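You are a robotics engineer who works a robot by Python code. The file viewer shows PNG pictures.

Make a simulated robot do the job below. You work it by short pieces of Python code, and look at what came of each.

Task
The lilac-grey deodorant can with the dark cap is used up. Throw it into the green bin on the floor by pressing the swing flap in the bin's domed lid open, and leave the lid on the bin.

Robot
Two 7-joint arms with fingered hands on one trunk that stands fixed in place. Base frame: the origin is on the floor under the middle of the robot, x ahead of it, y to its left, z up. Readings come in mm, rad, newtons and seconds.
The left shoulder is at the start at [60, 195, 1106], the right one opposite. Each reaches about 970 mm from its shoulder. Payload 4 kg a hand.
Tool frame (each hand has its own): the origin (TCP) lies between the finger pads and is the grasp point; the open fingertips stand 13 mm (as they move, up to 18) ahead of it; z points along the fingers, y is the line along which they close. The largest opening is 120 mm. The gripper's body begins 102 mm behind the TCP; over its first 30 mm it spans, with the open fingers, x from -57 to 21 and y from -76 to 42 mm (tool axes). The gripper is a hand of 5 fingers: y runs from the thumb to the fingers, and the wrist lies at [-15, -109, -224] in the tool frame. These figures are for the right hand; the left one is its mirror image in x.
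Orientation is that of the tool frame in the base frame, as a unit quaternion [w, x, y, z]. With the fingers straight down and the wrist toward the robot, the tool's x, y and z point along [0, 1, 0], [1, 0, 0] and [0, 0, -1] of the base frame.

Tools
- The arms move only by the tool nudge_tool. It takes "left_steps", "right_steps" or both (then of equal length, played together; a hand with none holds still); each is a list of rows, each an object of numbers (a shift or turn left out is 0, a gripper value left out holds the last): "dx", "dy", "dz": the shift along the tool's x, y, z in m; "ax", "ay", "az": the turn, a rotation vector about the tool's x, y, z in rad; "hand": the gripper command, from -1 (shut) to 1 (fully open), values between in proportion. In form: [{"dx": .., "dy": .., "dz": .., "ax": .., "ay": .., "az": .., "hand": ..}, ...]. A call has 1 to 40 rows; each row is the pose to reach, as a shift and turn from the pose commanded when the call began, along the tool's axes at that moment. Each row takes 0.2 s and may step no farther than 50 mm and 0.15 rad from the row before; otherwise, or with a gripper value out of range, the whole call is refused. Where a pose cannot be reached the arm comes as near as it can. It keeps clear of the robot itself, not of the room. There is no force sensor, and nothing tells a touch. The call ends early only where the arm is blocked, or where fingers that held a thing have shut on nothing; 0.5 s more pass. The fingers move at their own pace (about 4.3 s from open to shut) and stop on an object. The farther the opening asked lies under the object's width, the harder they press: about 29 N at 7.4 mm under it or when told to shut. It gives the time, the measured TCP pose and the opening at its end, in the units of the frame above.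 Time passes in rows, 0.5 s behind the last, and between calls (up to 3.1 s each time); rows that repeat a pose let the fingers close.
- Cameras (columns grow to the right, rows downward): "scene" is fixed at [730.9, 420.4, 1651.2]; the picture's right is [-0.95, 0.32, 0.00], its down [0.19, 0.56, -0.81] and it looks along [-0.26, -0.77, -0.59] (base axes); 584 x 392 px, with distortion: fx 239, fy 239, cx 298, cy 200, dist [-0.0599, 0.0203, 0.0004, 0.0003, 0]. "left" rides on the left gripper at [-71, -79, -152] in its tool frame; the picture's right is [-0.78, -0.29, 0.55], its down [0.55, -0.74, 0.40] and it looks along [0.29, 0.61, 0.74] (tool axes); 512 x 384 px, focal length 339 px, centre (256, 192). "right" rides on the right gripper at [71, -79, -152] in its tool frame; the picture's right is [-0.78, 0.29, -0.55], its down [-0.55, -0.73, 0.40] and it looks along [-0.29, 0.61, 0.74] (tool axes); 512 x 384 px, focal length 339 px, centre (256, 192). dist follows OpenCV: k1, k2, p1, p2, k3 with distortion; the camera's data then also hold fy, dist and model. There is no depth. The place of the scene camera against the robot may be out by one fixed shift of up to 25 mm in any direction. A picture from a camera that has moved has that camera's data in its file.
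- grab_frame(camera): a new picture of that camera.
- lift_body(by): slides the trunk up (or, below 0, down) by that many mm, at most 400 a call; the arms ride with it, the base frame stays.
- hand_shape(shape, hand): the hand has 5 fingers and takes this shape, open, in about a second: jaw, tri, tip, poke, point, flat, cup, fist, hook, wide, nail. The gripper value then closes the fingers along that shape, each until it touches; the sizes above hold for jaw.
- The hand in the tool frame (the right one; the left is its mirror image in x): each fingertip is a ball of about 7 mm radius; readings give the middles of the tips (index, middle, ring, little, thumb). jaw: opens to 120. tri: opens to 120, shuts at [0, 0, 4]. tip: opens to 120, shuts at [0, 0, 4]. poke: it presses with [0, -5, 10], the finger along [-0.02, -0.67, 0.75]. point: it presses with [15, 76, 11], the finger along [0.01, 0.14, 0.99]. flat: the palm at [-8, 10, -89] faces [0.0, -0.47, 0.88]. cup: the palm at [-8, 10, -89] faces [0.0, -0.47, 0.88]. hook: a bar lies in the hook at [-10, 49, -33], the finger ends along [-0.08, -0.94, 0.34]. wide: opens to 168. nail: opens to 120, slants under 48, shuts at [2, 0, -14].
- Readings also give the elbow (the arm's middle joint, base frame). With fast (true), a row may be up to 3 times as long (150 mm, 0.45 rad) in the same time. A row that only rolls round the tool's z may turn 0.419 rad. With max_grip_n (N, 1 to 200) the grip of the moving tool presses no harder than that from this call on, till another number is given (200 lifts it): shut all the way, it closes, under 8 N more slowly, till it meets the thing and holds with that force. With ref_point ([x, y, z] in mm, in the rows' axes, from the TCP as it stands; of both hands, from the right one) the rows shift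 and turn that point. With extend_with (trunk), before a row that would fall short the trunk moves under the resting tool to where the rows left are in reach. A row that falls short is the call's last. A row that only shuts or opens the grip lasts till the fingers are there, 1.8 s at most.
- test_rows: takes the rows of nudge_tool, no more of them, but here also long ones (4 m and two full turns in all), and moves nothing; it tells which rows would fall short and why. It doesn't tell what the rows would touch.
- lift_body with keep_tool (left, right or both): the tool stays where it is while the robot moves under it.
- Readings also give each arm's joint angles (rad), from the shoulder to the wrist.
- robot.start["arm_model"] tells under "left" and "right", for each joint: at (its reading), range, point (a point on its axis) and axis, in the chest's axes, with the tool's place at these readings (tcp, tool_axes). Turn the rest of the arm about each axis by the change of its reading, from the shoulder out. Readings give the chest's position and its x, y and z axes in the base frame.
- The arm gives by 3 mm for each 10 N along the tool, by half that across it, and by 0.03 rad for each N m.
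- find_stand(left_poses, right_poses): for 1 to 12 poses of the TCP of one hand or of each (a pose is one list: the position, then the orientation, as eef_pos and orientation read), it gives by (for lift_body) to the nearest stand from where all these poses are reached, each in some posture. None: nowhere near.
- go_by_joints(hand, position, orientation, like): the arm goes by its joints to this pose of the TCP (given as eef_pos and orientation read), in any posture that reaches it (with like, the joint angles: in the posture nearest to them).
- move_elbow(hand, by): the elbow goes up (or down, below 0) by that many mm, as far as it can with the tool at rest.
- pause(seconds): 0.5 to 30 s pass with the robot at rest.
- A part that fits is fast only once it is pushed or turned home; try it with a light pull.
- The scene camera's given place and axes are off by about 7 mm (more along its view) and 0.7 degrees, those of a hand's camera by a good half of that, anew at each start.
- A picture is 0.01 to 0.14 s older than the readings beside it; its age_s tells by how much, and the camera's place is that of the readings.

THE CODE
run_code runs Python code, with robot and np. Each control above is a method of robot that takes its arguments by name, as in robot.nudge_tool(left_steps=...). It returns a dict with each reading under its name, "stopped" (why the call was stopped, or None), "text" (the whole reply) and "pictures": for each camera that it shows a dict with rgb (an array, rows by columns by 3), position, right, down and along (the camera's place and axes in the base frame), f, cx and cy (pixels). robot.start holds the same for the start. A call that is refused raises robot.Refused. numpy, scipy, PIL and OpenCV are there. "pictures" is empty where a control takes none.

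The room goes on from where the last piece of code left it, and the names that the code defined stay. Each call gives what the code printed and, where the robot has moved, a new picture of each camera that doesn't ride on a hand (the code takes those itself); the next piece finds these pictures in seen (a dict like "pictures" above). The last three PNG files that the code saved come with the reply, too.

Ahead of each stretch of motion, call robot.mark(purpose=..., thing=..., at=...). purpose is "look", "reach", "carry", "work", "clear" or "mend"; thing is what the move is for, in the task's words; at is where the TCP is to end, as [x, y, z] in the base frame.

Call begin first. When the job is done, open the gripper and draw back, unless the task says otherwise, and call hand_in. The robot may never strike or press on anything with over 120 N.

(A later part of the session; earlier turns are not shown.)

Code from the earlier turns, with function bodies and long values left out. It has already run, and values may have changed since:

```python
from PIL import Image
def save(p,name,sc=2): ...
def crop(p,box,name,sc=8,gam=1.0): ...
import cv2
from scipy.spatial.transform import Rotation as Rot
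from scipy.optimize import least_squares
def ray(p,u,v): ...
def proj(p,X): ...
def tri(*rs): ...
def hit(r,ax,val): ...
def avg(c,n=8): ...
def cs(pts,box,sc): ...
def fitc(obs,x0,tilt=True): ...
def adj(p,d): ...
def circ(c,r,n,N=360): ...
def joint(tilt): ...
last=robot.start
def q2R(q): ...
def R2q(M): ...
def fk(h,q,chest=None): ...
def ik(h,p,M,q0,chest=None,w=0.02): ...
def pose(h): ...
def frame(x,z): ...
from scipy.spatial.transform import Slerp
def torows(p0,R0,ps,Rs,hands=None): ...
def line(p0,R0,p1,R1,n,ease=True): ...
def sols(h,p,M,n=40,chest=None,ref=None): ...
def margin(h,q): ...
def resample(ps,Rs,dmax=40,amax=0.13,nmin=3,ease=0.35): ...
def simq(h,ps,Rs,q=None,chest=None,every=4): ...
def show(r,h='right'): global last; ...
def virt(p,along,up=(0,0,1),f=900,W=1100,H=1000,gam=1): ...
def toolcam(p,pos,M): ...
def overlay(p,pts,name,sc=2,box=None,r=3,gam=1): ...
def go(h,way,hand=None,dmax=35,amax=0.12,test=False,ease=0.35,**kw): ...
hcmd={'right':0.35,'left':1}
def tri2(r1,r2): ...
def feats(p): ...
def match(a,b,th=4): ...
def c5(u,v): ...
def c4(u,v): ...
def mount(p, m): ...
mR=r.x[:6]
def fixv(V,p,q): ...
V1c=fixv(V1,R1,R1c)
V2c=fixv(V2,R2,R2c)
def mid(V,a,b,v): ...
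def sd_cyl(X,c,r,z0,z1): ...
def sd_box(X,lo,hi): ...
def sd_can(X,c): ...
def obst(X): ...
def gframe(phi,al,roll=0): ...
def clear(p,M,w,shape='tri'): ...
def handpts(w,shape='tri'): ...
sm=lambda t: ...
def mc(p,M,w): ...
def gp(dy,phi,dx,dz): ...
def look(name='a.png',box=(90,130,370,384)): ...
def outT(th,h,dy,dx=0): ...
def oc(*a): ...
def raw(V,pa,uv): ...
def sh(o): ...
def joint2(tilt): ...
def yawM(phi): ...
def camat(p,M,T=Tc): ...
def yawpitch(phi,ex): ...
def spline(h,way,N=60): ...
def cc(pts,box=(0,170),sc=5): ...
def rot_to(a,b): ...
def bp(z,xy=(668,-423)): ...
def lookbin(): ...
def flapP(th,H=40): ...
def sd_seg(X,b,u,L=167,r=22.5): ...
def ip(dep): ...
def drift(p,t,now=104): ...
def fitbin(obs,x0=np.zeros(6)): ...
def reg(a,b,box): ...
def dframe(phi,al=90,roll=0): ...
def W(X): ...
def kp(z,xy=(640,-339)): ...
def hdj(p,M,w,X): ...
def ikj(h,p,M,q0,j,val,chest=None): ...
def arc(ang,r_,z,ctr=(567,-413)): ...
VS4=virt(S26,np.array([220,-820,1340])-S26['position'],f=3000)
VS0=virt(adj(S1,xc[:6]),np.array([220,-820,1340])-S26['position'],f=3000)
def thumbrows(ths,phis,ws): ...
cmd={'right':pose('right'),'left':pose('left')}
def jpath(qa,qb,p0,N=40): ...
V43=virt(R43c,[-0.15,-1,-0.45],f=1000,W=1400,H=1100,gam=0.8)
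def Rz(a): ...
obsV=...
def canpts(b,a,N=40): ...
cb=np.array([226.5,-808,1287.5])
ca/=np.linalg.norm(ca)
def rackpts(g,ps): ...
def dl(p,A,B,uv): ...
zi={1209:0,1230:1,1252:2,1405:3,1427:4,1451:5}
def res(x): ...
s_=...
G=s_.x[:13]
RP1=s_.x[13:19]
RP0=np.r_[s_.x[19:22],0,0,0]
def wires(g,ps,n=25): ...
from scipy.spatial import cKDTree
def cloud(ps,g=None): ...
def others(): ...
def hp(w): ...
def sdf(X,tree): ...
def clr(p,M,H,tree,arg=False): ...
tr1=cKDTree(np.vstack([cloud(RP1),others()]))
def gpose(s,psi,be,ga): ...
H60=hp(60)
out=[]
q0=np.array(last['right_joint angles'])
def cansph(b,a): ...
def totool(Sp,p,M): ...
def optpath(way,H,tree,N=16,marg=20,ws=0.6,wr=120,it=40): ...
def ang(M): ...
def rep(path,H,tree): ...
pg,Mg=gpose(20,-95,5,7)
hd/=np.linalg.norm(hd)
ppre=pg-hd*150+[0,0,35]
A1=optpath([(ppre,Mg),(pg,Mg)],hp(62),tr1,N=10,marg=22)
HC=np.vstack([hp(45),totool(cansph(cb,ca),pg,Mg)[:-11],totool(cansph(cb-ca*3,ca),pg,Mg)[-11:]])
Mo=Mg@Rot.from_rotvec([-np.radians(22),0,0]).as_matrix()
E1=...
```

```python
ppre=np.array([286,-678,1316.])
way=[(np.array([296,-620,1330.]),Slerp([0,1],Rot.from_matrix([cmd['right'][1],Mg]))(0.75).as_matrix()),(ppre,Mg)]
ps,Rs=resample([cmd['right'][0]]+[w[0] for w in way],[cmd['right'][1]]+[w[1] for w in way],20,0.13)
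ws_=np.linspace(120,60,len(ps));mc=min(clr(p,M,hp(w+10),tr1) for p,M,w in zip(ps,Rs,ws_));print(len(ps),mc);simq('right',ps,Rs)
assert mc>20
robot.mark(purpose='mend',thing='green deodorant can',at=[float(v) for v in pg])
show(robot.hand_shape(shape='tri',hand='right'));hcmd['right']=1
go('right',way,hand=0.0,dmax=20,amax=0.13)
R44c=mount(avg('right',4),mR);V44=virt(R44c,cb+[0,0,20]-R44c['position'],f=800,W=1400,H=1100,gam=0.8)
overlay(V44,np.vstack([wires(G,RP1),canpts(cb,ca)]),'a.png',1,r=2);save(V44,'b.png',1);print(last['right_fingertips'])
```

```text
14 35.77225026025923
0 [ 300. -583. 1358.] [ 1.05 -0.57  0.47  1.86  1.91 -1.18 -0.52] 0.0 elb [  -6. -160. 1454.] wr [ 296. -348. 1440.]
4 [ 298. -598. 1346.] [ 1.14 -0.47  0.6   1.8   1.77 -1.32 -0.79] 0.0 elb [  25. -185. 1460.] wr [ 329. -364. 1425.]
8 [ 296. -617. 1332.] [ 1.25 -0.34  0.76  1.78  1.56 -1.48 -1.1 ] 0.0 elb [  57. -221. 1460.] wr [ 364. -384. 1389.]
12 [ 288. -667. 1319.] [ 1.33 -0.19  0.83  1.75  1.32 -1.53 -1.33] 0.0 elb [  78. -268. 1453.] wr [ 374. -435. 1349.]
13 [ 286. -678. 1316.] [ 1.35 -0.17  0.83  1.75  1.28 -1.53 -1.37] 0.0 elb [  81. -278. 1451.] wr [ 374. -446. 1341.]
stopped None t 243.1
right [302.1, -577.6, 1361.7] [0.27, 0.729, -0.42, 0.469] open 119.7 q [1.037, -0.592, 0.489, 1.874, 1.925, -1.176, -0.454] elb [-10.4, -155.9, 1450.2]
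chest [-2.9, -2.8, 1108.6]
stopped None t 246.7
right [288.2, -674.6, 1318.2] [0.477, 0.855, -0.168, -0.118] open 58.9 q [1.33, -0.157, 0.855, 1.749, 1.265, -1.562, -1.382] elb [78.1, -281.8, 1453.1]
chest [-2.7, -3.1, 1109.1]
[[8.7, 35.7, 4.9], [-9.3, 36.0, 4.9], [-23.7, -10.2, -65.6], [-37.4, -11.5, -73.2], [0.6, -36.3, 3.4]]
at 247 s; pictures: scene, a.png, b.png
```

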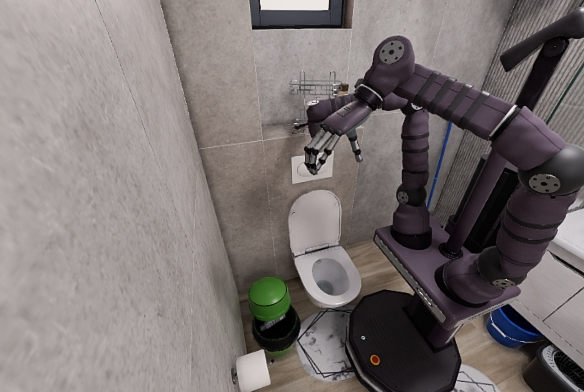

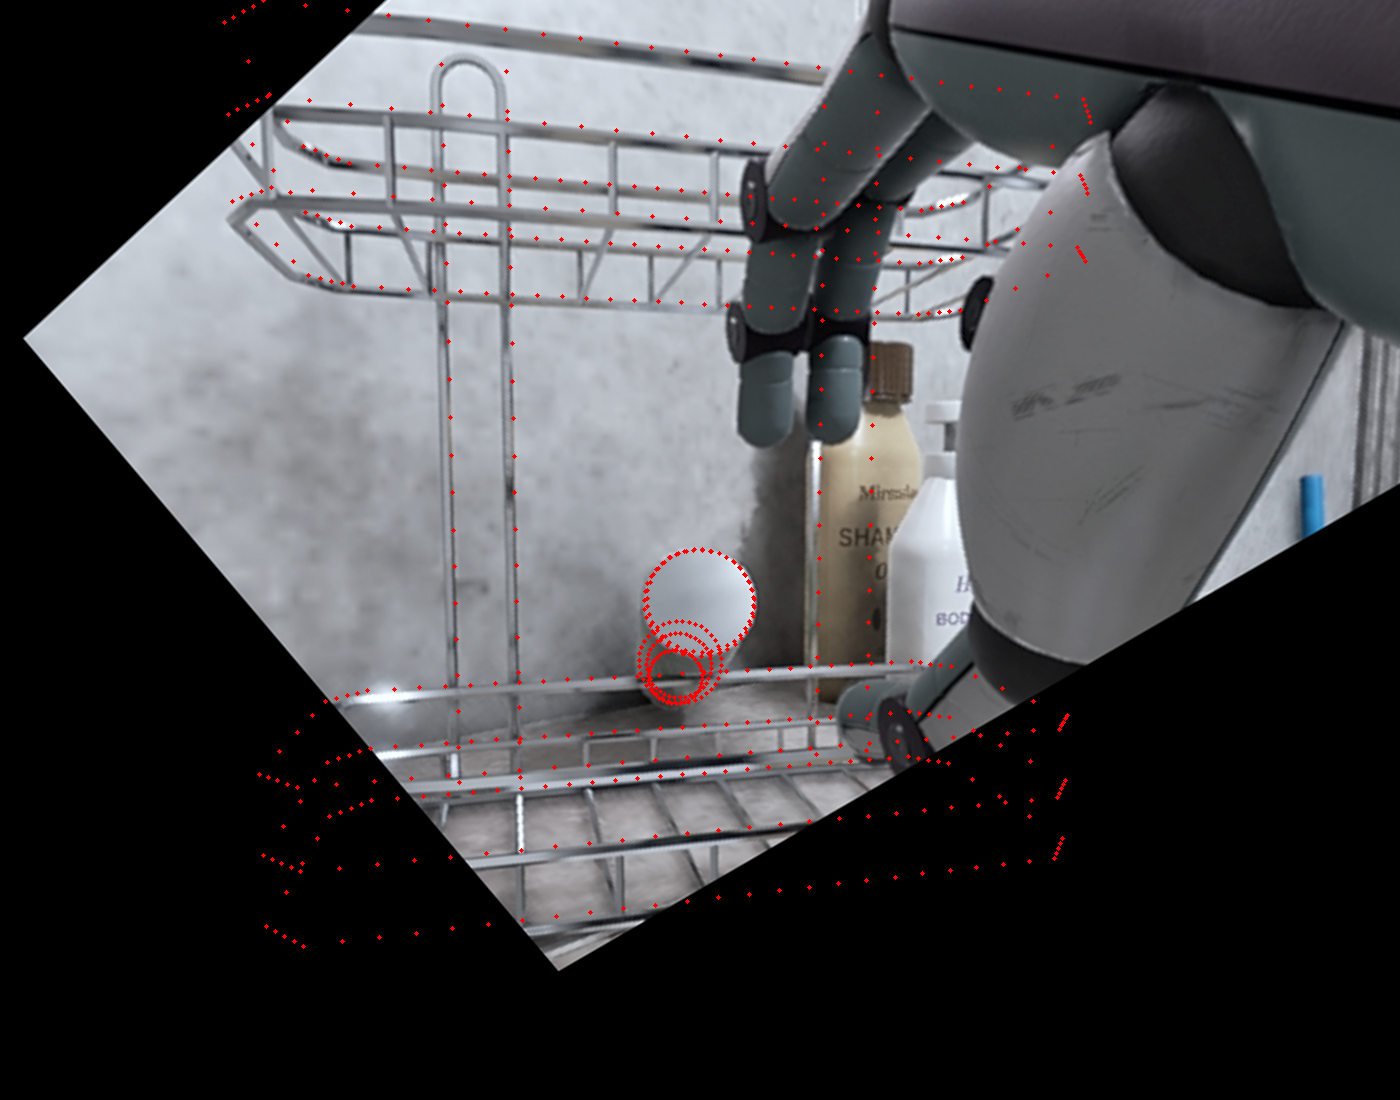

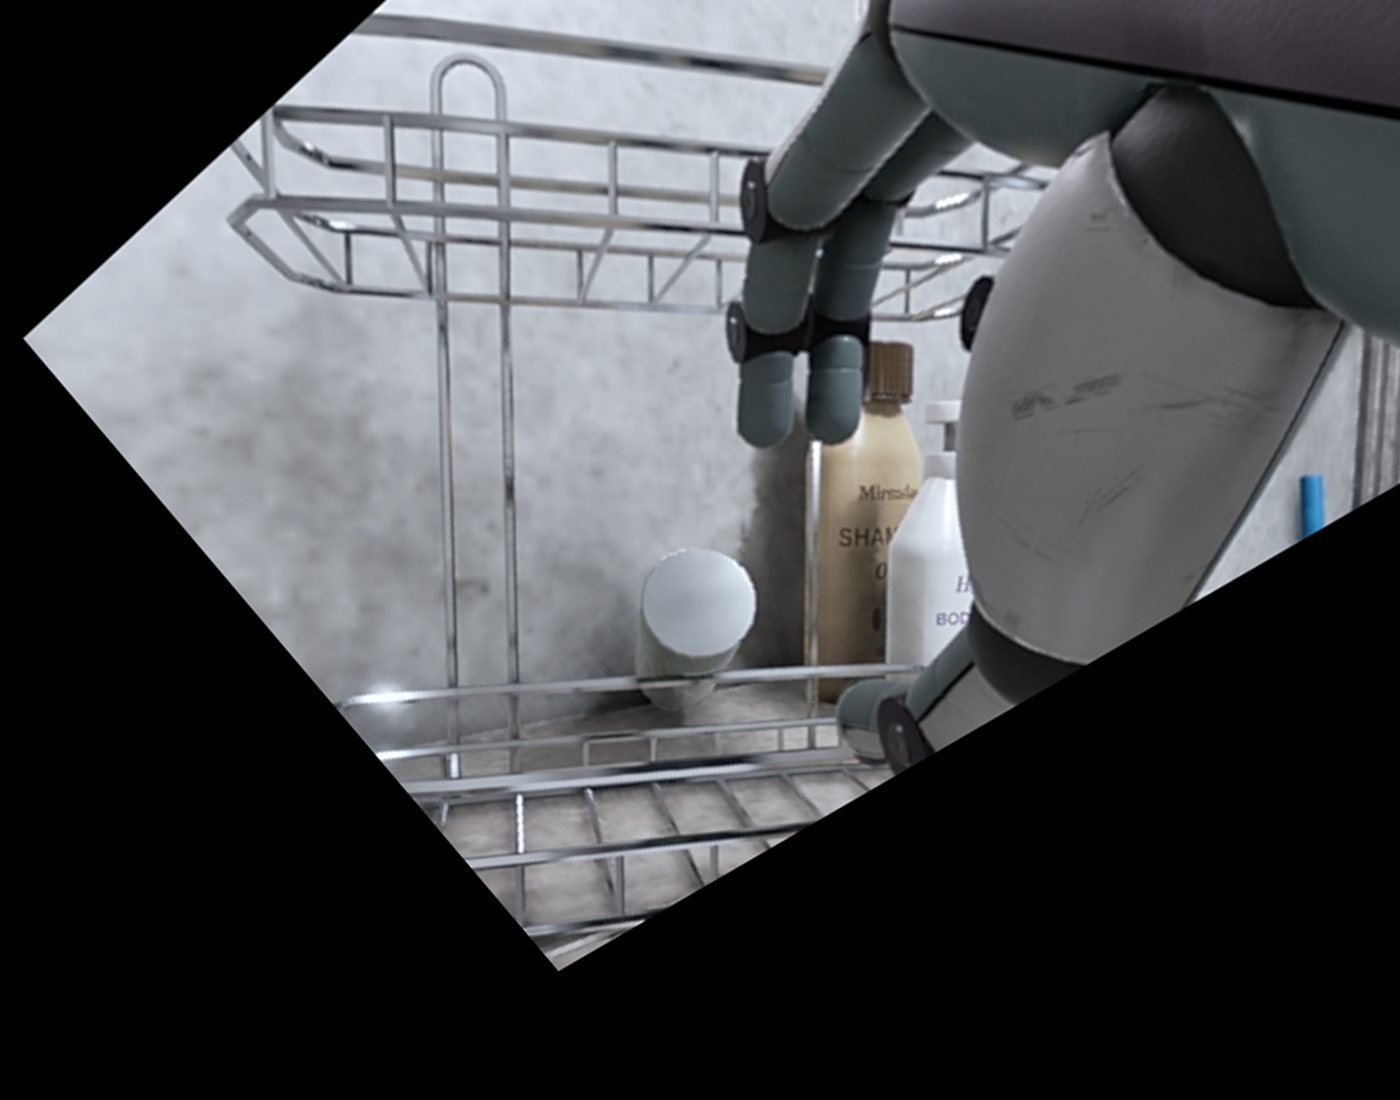

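```python
print(tri(ray(V43,767,623),ray(V44,700,602)),tri(ray(V43,572,65),ray(V44,466,60)))
print(tri(ray(V43,333,367),ray(V44,255,203)),tri(ray(V43,498,640),ray(V44,358,700)))
pr,Mr=pose('right');H=hp(59);X=H[:,:3]@Mr.T+pr
im=V44['rgb'].copy()
for x,r in zip(X[:63],H[:63,3]):
    u,v=proj(V44,x)[0];cv2.circle(im,(int(u),int(v)),int(800*r/((x-V44['position'])@V44['along'])),(255,0,0),1)
Image.fromarray(im).save('a.png')
print(pr,cmd['right'][0],Rot.from_matrix(Mr.T@Mg).as_rotvec())
```

```text
(array([ 226.3, -808.7, 1286.7]), [0.4, 0.4]) (array([ 295.1, -869.9, 1500. ]), [0.1, 0.1])
(array([ 382.1, -790.4, 1406.1]), [0.1, 0.1]) (array([ 342.5, -876.5, 1250.4]), [0.9, 0.9])
[ 288.2 -674.6 1318.2] [ 286. -678. 1316.] [ 0.007 -0.007  0.002]
at 247 s; pictures: a.png
```

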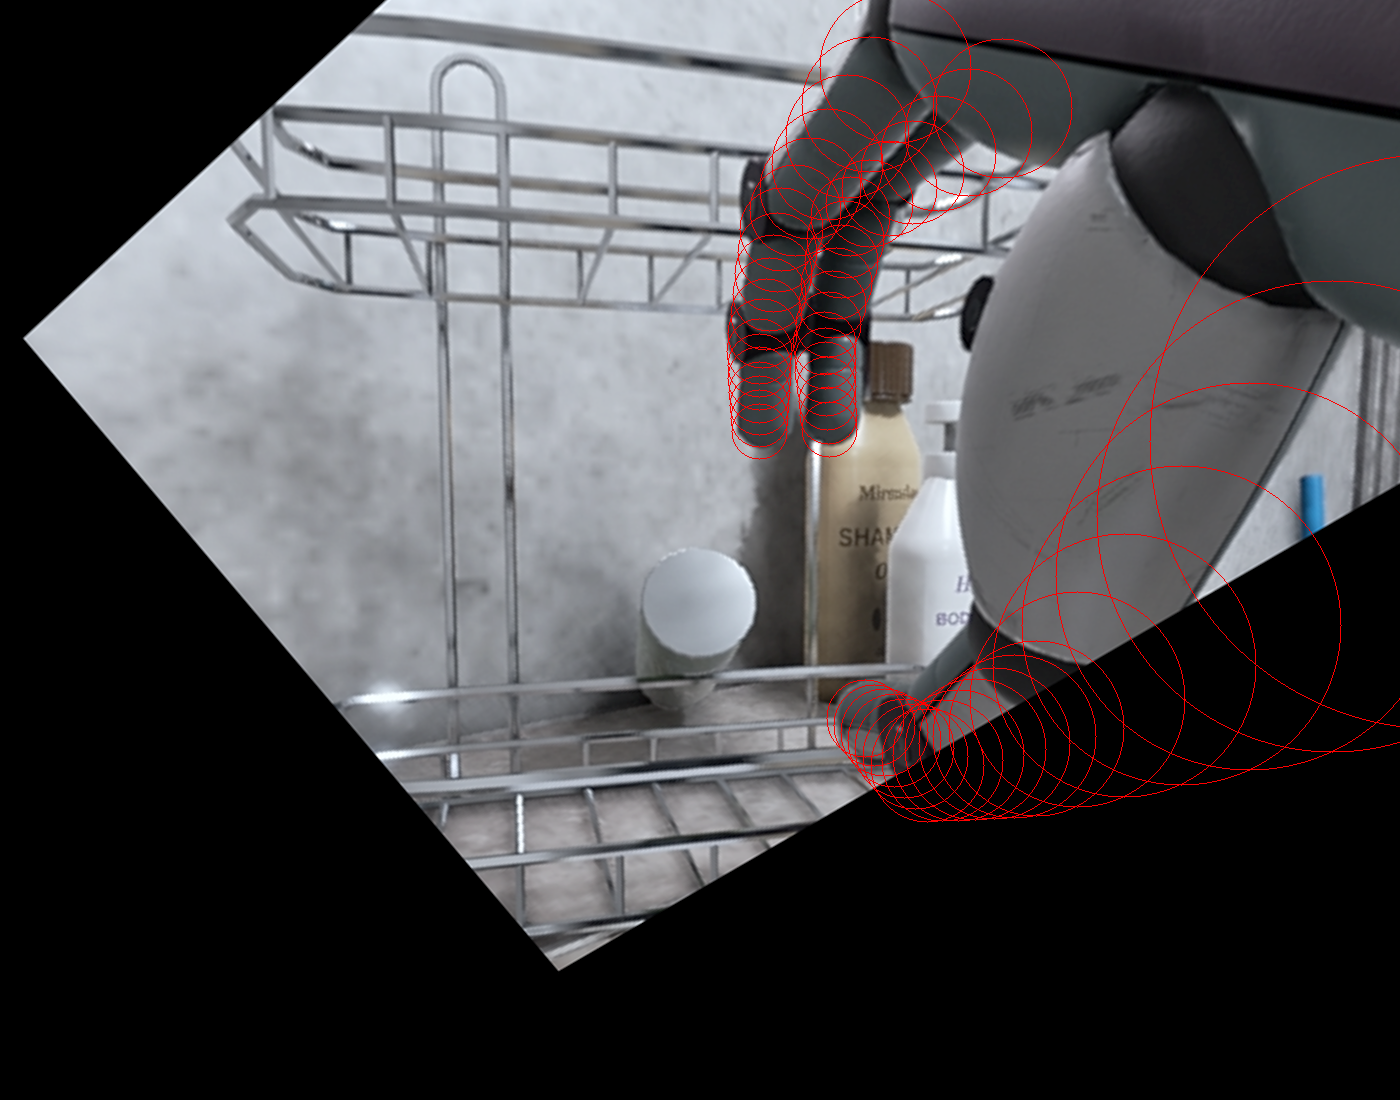

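```python
cb=np.array([226.3,-808.5,1286.7]);pg,Mg=gpose(20,-95,5,7)
cmd['right']=pose('right')
def at(d,z): x=pg-hd*d;x[2]=z;return x
way=[(at(128,1310),Mg),(at(70,1307),Mg),(at(48,1303),Mg),(pg-ca*30,Mg),(pg+[0,0,0.5],Mg)]
ps,Rs=resample([cmd['right'][0]]+[w[0] for w in way],[cmd['right'][1]]+[w[1] for w in way],5,0.13,ease=0)
def dcan(X,b,a):
    s=(X-b)@a;r=np.linalg.norm(X-b-s[:,None]*a,axis=1);out=[]
    for s0,s1,R_ in[(0,126,22.5),(126,167,17.5)]:
        e=np.stack([np.maximum(s0-s,s-s1),r-R_],1);out.append(np.linalg.norm(np.maximum(e,0),axis=1)+np.minimum(e.max(1),0))
    return np.minimum(*out)
H=hp(59);c1=[clr(p,M,H,tr1) for p,M in zip(ps,Rs)];c2=[(dcan(H[:,:3]@M.T+p,cb,ca)-H[:,3]).min() for p,M in zip(ps,Rs)]
print(np.round(c1),np.round(c2));assert min(c1)>6 and min(c2)>3
go('right',way,dmax=12)
R45c=mount(avg('right',3),mR);V45=virt(R45c,cb+[0,0,10]-R45c['position'],f=800,W=1400,H=1100,gam=0.8)
overlay(V45,np.vstack([wires(G,RP1),canpts(cb,ca)]),'a.png',1,r=2);print(pg)
```

```text
[38. 35. 32. 28. 25. 21. 19. 16. 14. 13. 13. 13. 13. 13. 12. 11. 10. 10.  9.  7.  6.  6.  7.  7.  7.  7.  7.  7.  7.  7.  8.  8.  9.  7.] [125. 121. 116. 111. 106. 101.  96.  92.  87.  82.  78.  73.  69.  64.  60.  55.  51.  46.  42.  38.  34.  29.  26.  21.  17.  13.  10.   8.   7.
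   6.   5.   5.   5.   5.]
Traceback (most recent call last):
  File "code101", line 12, in <module>
    print(np.round(c1),np.round(c2));assert min(c1)>6 and min(c2)>3
                                            ^^^^^^^^^^^^^^^^^^^^^^^
AssertionError
at 247 s; pictures: none, as the robot has not moved
```

```python
Rx=lambda d:Rot.from_rotvec([np.radians(d),0,0]).as_matrix()
pg,Mg=gpose(19,-95,5,8)
way=[(at(128,1310),Mg),(at(75,1310),Mg@Rx(3)),(at(48,1306),Mg@Rx(5)),(pg-ca*30+[0,0,1],Mg@Rx(5)),(pg+[0,0,0.5],Mg)]
ps,Rs=resample([cmd['right'][0]]+[w[0] for w in way],[cmd['right'][1]]+[w[1] for w in way],5,0.13,ease=0)
c1=[clr(p,M,H,tr1) for p,M in zip(ps,Rs)];c2=[(dcan(H[:,:3]@M.T+p,cb,ca)-H[:,3]).min() for p,M in zip(ps,Rs)]
print(np.round(c1),np.round(c2));assert min(c1)>7 and min(c2)>3
go('right',way,dmax=12)
R45c=mount(avg('right',3),mR);V45=virt(R45c,cb+[0,0,10]-R45c['position'],f=800,W=1400,H=1100,gam=0.8)
overlay(V45,np.vstack([wires(G,RP1),canpts(cb,ca)]),'a.png',1,r=2);print(pg)
```

```text
[38. 35. 31. 28. 24. 21. 18. 15. 13. 12. 12. 11. 11. 11. 10. 10.  9.  9.  9.  8.  7.  7.  7.  9. 11. 13. 13. 13. 12. 12. 12. 11. 11.  9.] [125. 120. 115. 110. 105. 100.  96.  91.  86.  81.  77.  72.  68.  63.  58.  54.  50.  45.  41.  36.  32.  28.  24.  20.  16.  12.   9.   7.   7.
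   7.   5.   4.   5.   5.]
Traceback (most recent call last):
  File "code102", line 6, in <module>
    print(np.round(c1),np.round(c2));assert min(c1)>7 and min(c2)>3
                                            ^^^^^^^^^^^^^^^^^^^^^^^
AssertionError
at 247 s; pictures: none, as the robot has not moved
```

```python
RP1[5]=0.3;tr1=cKDTree(np.vstack([cloud(RP1),others()]))
def tb(p,M,H,tree):
    X=H[:,:3]@M.T+p;d=sdf(X,tree)-H[:,3];m=X[:,2]>1328;return int(d[m].min()),int(d[~m].min())
for d in(150,125,100,75,60,48,35,25):
    print(d,[(z,dp,tb(at(d,z),Mg@Rx(dp),H,tr1)) for z in(1300,1306) for dp in(-6,0,5)])
```

```text
150 [(1300, -6, (45, 53)), (1300, 0, (39, 57)), (1300, 5, (35, 60)), (1306, -6, (41, 55)), (1306, 0, (36, 59)), (1306, 5, (31, 62))]
125 [(1300, -6, (27, 30)), (1300, 0, (23, 33)), (1300, 5, (21, 36)), (1306, -6, (22, 32)), (1306, 0, (18, 36)), (1306, 5, (16, 39))]
100 [(1300, -6, (19, 9)), (1300, 0, (19, 12)), (1300, 5, (18, 15)), (1306, -6, (13, 14)), (1306, 0, (13, 17)), (1306, 5, (12, 20))]
75 [(1300, -6, (19, 2)), (1300, 0, (18, 5)), (1300, 5, (15, 7)), (1306, -6, (13, 7)), (1306, 0, (12, 11)), (1306, 5, (9, 13))]
60 [(1300, -6, (19, 0)), (1300, 0, (17, 4)), (1300, 5, (11, 7)), (1306, -6, (13, 5)), (1306, 0, (11, 10)), (1306, 5, (5, 13))]
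48 [(1300, -6, (19, 3)), (1300, 0, (15, 6)), (1300, 5, (10, 9)), (1306, -6, (13, 9)), (1306, 0, (9, 12)), (1306, 5, (4, 14))]
35 [(1300, -6, (19, 8)), (1300, 0, (15, 12)), (1300, 5, (10, 15)), (1306, -6, (13, 13)), (1306, 0, (9, 17)), (1306, 5, (4, 20))]
25 [(1300, -6, (19, 11)), (1300, 0, (15, 16)), (1300, 5, (10, 20)), (1306, -6, (13, 17)), (1306, 0, (9, 22)), (1306, 5, (4, 25))]
at 247 s; pictures: none, as the robot has not moved
```

```python
way=[(at(125,1307),Mg),(at(60,1306),Mg),(at(45,1304),Mg),(pg-ca*30+[0,0,1],Mg),(pg+[0,0,0.5],Mg)]
go('right',way,dmax=12)
R45c=mount(avg('right',3),mR);V45=virt(R45c,cb+[0,0,10]-R45c['position'],f=800,W=1400,H=1100,gam=0.8)
overlay(V45,np.vstack([wires(G,RP1),canpts(cb,ca)]),'a.png',1,r=2);print(pg)
```

```text
stopped None t 254.4
right [217.0, -819.4, 1281.9] [0.465, 0.86, -0.174, -0.119] open 59.3 q [1.424, -0.017, 0.616, 1.599, 1.155, -1.253, -1.309] elb [87.2, -336.4, 1432.3]
chest [-3.7, -3.6, 1108.3]
[ 218.934 -820.371 1281.055]
at 255 s; pictures: scene, a.png
```

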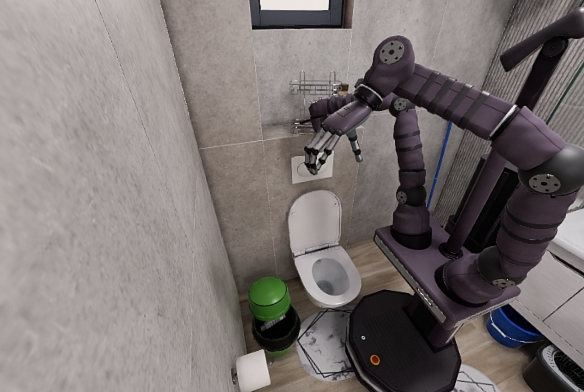

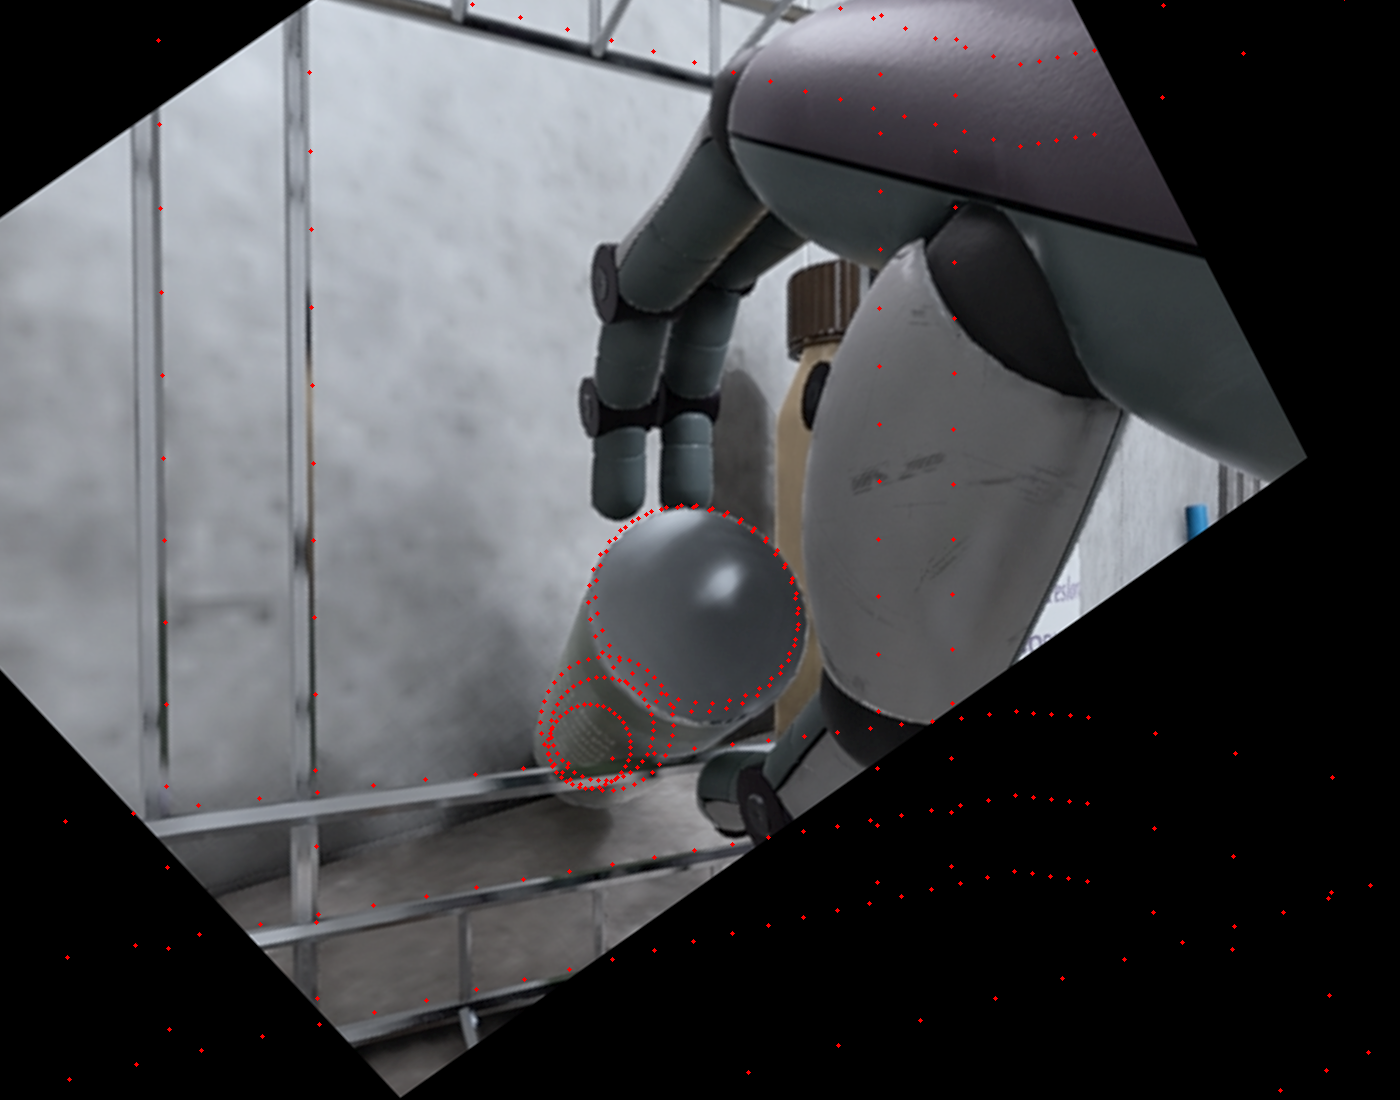

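```python
def grip(h,v,n=1,d=(0,0,0),**kw):
    p0,R0=cmd[h];rows=torows(p0,R0,[p0+d]*n,[R0]*n,[v]*n)
    r=robot.nudge_tool(**{h+'_steps':rows},**kw);show(r,h);hcmd[h]=v;cmd[h]=(p0+d,R0);print(r[h+'_fingertips']);return r
grip('right',-1,2,d=np.array([1.3,-1.2,-1.]),max_grip_n=20)
R46c=mount(avg('right',2),mR);V46=virt(R46c,V45['along'],f=800,W=1400,H=1100,gam=0.8)
overlay(V46,np.vstack([wires(G,RP1),canpts(cb,ca)]),'a.png',1,r=2)
```

```text
stopped None t 259.1
right [219.6, -821.5, 1282.6] [0.465, 0.86, -0.174, -0.12] open 41.1 q [1.421, -0.007, 0.618, 1.59, 1.15, -1.258, -1.312] elb [86.2, -337.4, 1427.7]
chest [-3.8, -3.6, 1108.3]
[[9.1, 22.8, 6.1], [-9.2, 23.2, 4.7], [-23.7, -10.2, -65.6], [-37.4, -11.5, -73.2], [0.0, -35.6, 4.5]]
at 259 s; pictures: scene, a.png
```

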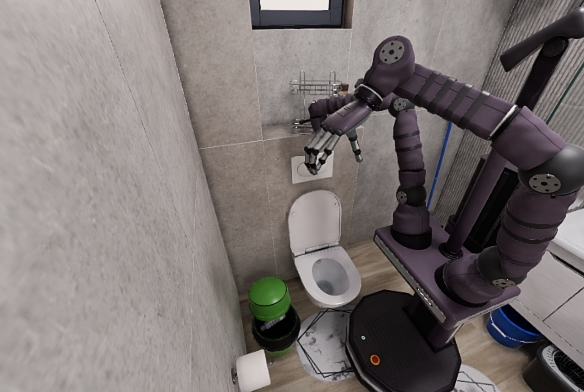

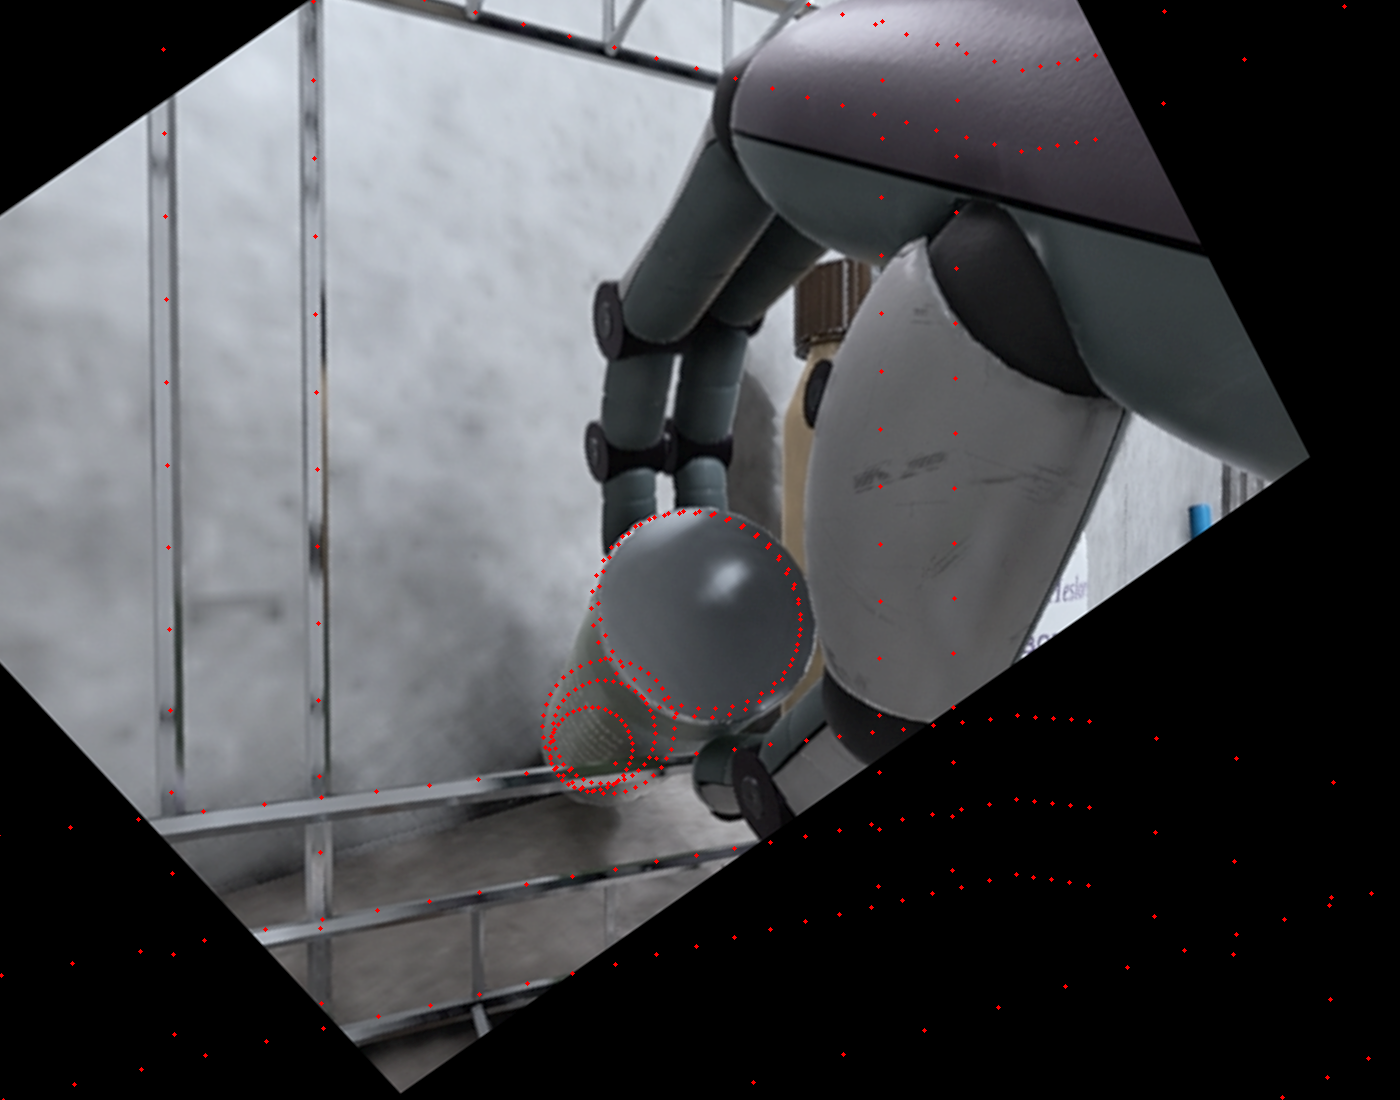

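```python
go('right',[(at(8,1296),Mg@Rx(-3)),(at(28,1310),Mg@Rx(-10))],dmax=7,amax=0.04)
R47c=mount(avg('right',2),mR);V47=virt(R47c,V45['along'],f=800,W=1400,H=1100,gam=0.8)
pr,Mr=pose('right');p46=np.array([219.6,-821.5,1282.6]);M46=q2R([0.465,0.86,-0.174,-0.12])
bt=(cb+[0,0,-1]-p46)@M46;at_=ca@M46;print(bt,at_,last['right_fingertips'])
overlay(V47,np.vstack([wires(G,RP1),canpts(pr+Mr@bt,Mr@at_)]),'a.png',1,r=2)
```

```text
stopped None t 264.6
right [230.1, -795.3, 1311.7] [0.536, 0.816, -0.164, -0.137] open 34.3 q [1.377, -0.033, 0.648, 1.689, 0.993, -1.412, -1.239] elb [86.1, -329.8, 1433.5]
chest [-3.6, -3.6, 1108.3]
[  0.625  -5.243 -13.986] [-0.082  0.14   0.987] [[8.7, 21.7, 5.0], [-9.6, 21.1, 5.4], [-24.5, -6.0, -77.2], [-38.0, -6.3, -84.4], [-0.3, -32.2, 4.0]]
at 265 s; pictures: scene, a.png
```

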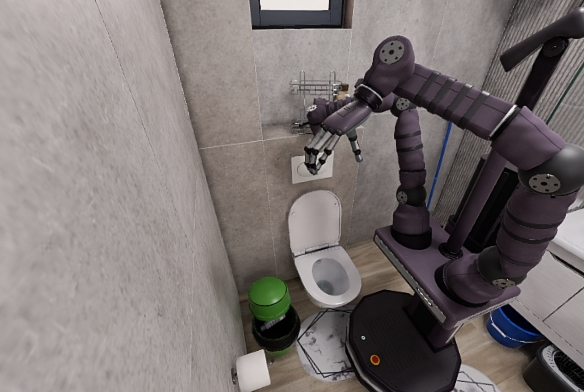

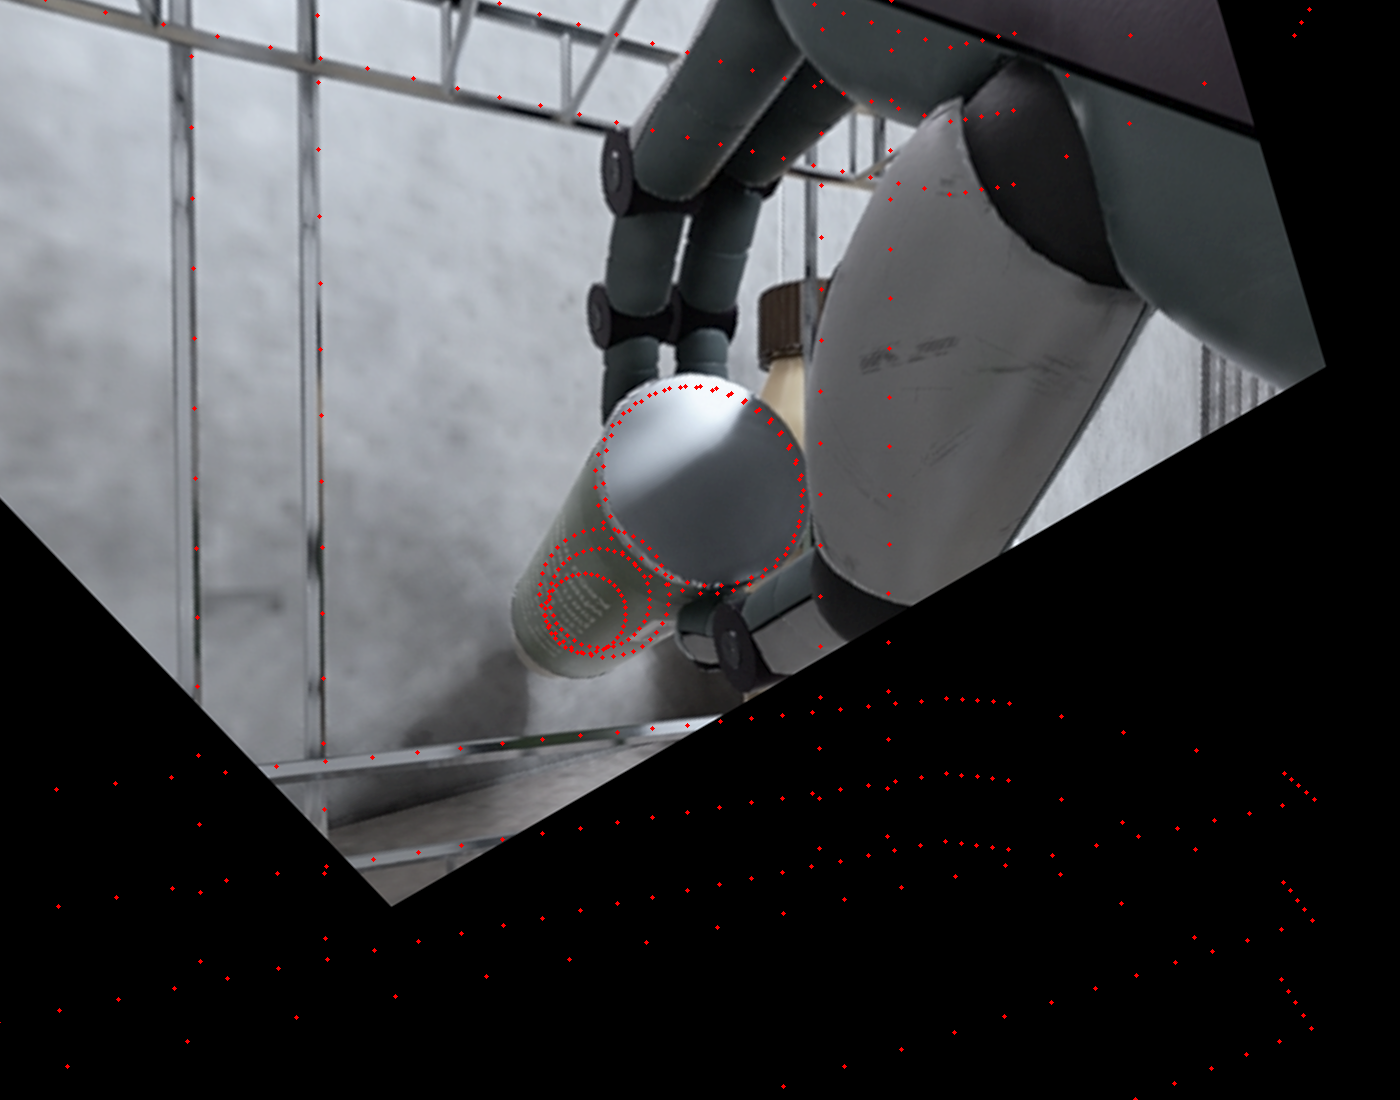

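```python
PROF=np.array([(0,22.7),(119,22.7),(130,18.3),(131,17.3),(163,16.3),(167,13)])
def silres(V,uv,b,a):
    o,d=ray(V,*uv);t0=(b+80*a-o)@d;X=o+np.arange(t0-100,t0+100,0.25)[:,None]*d
    s=(X-b)@a;r=np.linalg.norm(X-b-s[:,None]*a,axis=1);e=np.stack([np.maximum(-s,s-167),r-np.interp(s,*PROF.T)],1)
    return (np.linalg.norm(np.maximum(e,0),axis=1)+np.minimum(e.max(1),0)).min()
def rimres(V,uv,c,a,R_):
    o,d=ray(V,*uv);X=o+d*((c-o)@a)/(d@a);return (np.linalg.norm(X-c)-R_)*np.linalg.norm(np.cross((X-c)/np.linalg.norm(X-c),d))
def fitcan(b0,a0,sil=(),rim=(),extra=None,wp=0.02):
    def un(x): return b0+x[:3],Rot.from_rotvec(x[3:]/100).apply(a0)
    def f(x):
        b,a=un(x);return np.r_[[silres(V,uv,b,a) for V,uv in sil],[rimres(V,uv,b+a*s,a,R_) for V,uv,s,R_ in rim],[] if extra is None else extra(b,a),wp*x]
    def J(x): return np.stack([(f(x+e*.3)-f(x-e*.3))/.6 for e in np.eye(6)],1)
    r=least_squares(f,np.zeros(6),jac=J);print('res',r.fun.round(1));return un(r.x)
b_,a_=fitcan(pr+Mr@bt,Mr@at_,[(V47,u) for u in[(580,462),(530,565),(512,610),(530,655),(580,678),(650,645)]],[(V47,u,0,22.7) for u in[(690,374),(625,398),(597,465),(630,548),(715,588),(790,545),(790,428)]])
bt,at_=(b_-pr)@Mr,a_@Mr;print(bt,at_,a_)
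HC=np.vstack([hp(45),totool(cansph(b_,a_),pr,Mr)])
for d in(28,50,75,100,130,160,200,240):
    print(d,[(z,dp,tb(at(d,z),Mg@Rx(dp),HC,tr1)) for z in(1313,1320) for dp in(-10,-18,-26)])
```

```text
res [ 0.5 -0.3  1.3 -1.2  1.1 -0.4 -0.2 -0.5 -0.6 -0.2  0.3 -0.8  0.5  0.1  0.1  0.   0.  -0.2  0.1]
[  2.573  -6.096 -18.729] [-0.024  0.095  0.995] [-0.431 -0.852 -0.296]
28 [(1313, -10, (9, 19)), (1313, -18, (11, 14)), (1313, -26, (14, 5)), (1320, -10, (2, 19)), (1320, -18, (4, 14)), (1320, -26, (7, 12))]
50 [(1313, -10, (9, 14)), (1313, -18, (11, 12)), (1313, -26, (14, 5)), (1320, -10, (3, 21)), (1320, -18, (4, 19)), (1320, -26, (7, 12))]
75 [(1313, -10, (9, 7)), (1313, -18, (11, 12)), (1313, -26, (14, 8)), (1320, -10, (2, 13)), (1320, -18, (4, 19)), (1320, -26, (7, 15))]
100 [(1313, -10, (10, 4)), (1313, -18, (15, 17)), (1313, -26, (23, 17)), (1320, -10, (3, 10)), (1320, -18, (10, 24)), (1320, -26, (18, 23))]
130 [(1313, -10, (29, -3)), (1313, -18, (36, 17)), (1313, -26, (41, 32)), (1320, -10, (25, 3)), (1320, -18, (31, 23)), (1320, -26, (35, 38))]
160 [(1313, -10, (53, 13)), (1313, -18, (57, 22)), (1313, -26, (62, 31)), (1320, -10, (48, 19)), (1320, -18, (53, 29)), (1320, -26, (58, 38))]
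200 [(1313, -10, (86, 5)), (1313, -18, (91, 17)), (1313, -26, (97, 30)), (1320, -10, (82, 11)), (1320, -18, (88, 24)), (1320, -26, (94, 37))]
240 [(1313, -10, (122, 1)), (1313, -18, (128, 16)), (1313, -26, (134, 36)), (1320, -10, (120, 6)), (1320, -18, (126, 23)), (1320, -26, (132, 43))]
at 265 s; pictures: none, as the robot has not moved
```

```python
qR=np.array(last['right_joint angles']);qL=np.array(last['left_joint angles'])
def track(h,way,q,p0=None,M0=None,v=False):
    p0,M0=(cmd[h] if p0 is None else (p0,M0))
    ps,Rs=resample([p0]+[np.array(w[0],float) for w in way],[M0]+[w[1] for w in way],35,0.12,ease=0);Q=[q];E=[]
    for p,M in zip(ps,Rs):
        q,e=ik(h,p,M,q);Q.append(q);E.append(e)
    Q=np.array(Q);pts=fk(h,q)[2]
    print(h,len(ps),'end',q.round(2),'maxstep',np.abs(np.diff(Q,axis=0)).max().round(2),'err',round(max(E),3),'min|j6|',np.abs(Q[:,5]).min().round(2),'j5 there',Q[np.abs(Q[:,5]).argmin(),4].round(2),'wr',pts[5].round(),'elb',pts[3].round())
    if v: print(Q[::2].round(2))
    return q
out_=[(at(60,1313),Mg@Rx(-18)),(at(100,1317),Mg@Rx(-22)),(at(150,1327),Mg@Rx(-22)),(np.array([325,-560,1335.]),gframe(0,12,-92))]
q1=track('right',out_,qR)
for ph,pp in[(90,(450,-380,1300)),(110,(450,-340,1300)),(125,(450,-320,1300)),(150,(450,-320,1300))]:
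  for al in(10,-15):
    print(ph,al);track('right',[(pp,gframe(ph,al,-90))],q1,*out_[-1])
for ph in(-20,0,20,40):
  for al in (0,20,40):
    print('L',ph,al);track('left',[((570,-200,1300),gframe(ph,al,-90))],qL)
```

```text
right 8 end [ 1.05 -0.42  0.78  2.26  0.99 -1.53 -1.04] maxstep 0.13 err 0.0 min|j6| 1.41 j5 there 0.99 wr [ 306. -319. 1276.] elb [  25. -200. 1459.]
90 10
right 14 end [-1.09 -1.45 -0.66  2.43  0.71 -0.41 -2.03] maxstep 0.86 err 0.115 min|j6| 0.41 j5 there 0.71 wr [ 211. -395. 1232.] elb [ -81. -517. 1065.]
90 -15
right 14 end [ 2.25 -1.11  1.46  2.52  0.44 -2.01  1.14] maxstep 0.83 err 0.379 min|j6| 1.22 j5 there 0.6 wr [ 265. -357. 1161.] elb [ 287.  -43. 1333.]
110 10
right 16 end [-0.98 -1.28 -0.8   2.29  0.84  0.11 -1.96] maxstep 0.87 err 0.119 min|j6| 0.04 j5 there 0.86 wr [ 230. -436. 1232.] elb [-102. -509. 1126.]
110 -15
right 17 end [ 2.25 -1.31  1.43  2.49  0.56 -2.01  1.53] maxstep 0.63 err 0.705 min|j6| 1.22 j5 there 0.6 wr [ 280. -340. 1164.] elb [ 303.   -1. 1278.]
125 10
right 19 end [-0.99 -1.15 -0.91  2.15  0.81  0.46 -1.83] maxstep 0.8 err 0.103 min|j6| 0.07 j5 there 0.92 wr [ 263. -469. 1232.] elb [ -85. -512. 1166.]
125 -15
right 19 end [ 2.25 -1.43  1.43  2.44  0.69 -2.01  1.79] maxstep 1.14 err 0.97 min|j6| 1.23 j5 there 0.58 wr [ 299. -329. 1159.] elb [ 308.   18. 1244.]
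150 10
right 22 end [-1.21 -1.04 -1.12  1.83  0.69  0.97 -1.57] maxstep 1.09 err 0.046 min|j6| 0.05 j5 there 0.96 wr [ 343. -535. 1232.] elb [ -11. -531. 1190.]
150 -15
right 22 end [-1.31 -1.3  -1.44  2.24 -2.05 -0.99  0.78] maxstep 1.18 err 0.277 min|j6| 0.37 j5 there -0.56 wr [ 369. -490. 1137.] elb [   9. -544. 1085.]
L -20 0
left 20 end [ 0.21  1.35  1.42  1.03  0.63  1.09 -1.64] maxstep 0.51 err 0.001 min|j6| 0.25 j5 there 0.32 wr [ 661.    5. 1191.] elb [ 406.  254. 1161.]
L -20 20
left 19 end [ 0.14  1.16  1.33  0.96  0.41  1.13 -1.38] maxstep 0.3 err 0.0 min|j6| 0.42 j5 there 0.12 wr [ 669.   27. 1275.] elb [ 390.  248. 1227.]
L -20 40
left 18 end [-0.02  1.06  1.26  0.8   0.12  1.26 -1.14] maxstep 0.21 err 0.0 min|j6| 0.63 j5 there -0.07 wr [ 667.   21. 1361.] elb [ 372.  211. 1275.]
L 0 0
left 18 end [-0.87  0.89 -0.65  1.7  -0.72 -1.85  0.84] maxstep 1.59 err 0.004 min|j6| 0.01 j5 there -0.68 wr [ 585.   24. 1191.] elb [ 266.   66. 1365.]
L 0 20
left 16 end [ 0.43  1.41  1.82  1.61 -0.49  0.45 -0.87] maxstep 0.38 err 0.001 min|j6| 0.06 j5 there -0.17 wr [ 585.   47. 1275.] elb [ 391.  321. 1132.]
L 0 40
left 15 end [ 0.25  0.9   1.39  1.34  0.    0.66 -1.  ] maxstep 0.25 err 0.0 min|j6| 0.42 j5 there -0.02 wr [ 585.   41. 1361.] elb [ 342.  300. 1295.]
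L 20 0
left 16 end [ 0.41  2.03  1.83  1.91 -2.85  0.1   0.76] maxstep 0.86 err 0.003 min|j6| 0.1 j5 there -2.85 wr [ 508.   15. 1191.] elb [369. 234. 937.]
L 20 20
left 14 end [ 0.5   1.46  1.6   1.88 -2.86  0.15  1.29] maxstep 0.91 err 0.002 min|j6| 0.15 j5 there -2.86 wr [ 499.   38. 1274.] elb [ 386.  334. 1097.]
L 20 40
left 13 end [ 0.37  0.71  1.35  1.82 -0.88  0.05  0.02] maxstep 0.25 err 0.0 min|j6| 0.02 j5 there -0.78 wr [ 502.   32. 1361.] elb [ 293.  332. 1336.]
L 40 0
left 15 end [ 0.34  2.06  1.96  1.99 -2.86  0.43  0.55] maxstep 0.95 err 0.566 min|j6| 0.43 j5 there -2.86 wr [ 474.   21. 1231.] elb [372. 210. 938.]
L 40 20
left 13 end [ 0.19  2.06  2.06  2.06 -2.86  0.93  0.54] maxstep 0.92 err 0.045 min|j6| 0.32 j5 there -2.4 wr [ 426.    2. 1277.] elb [380. 168. 957.]
L 40 40
left 11 end [ 0.34  0.64  1.15  1.91 -2.86  0.32  2.06] maxstep 0.5 err 0.001 min|j6| 0.23 j5 there -2.43 wr [ 426.   -6. 1361.] elb [ 282.  328. 1349.]
at 265 s; pictures: none, as the robot has not moved
```

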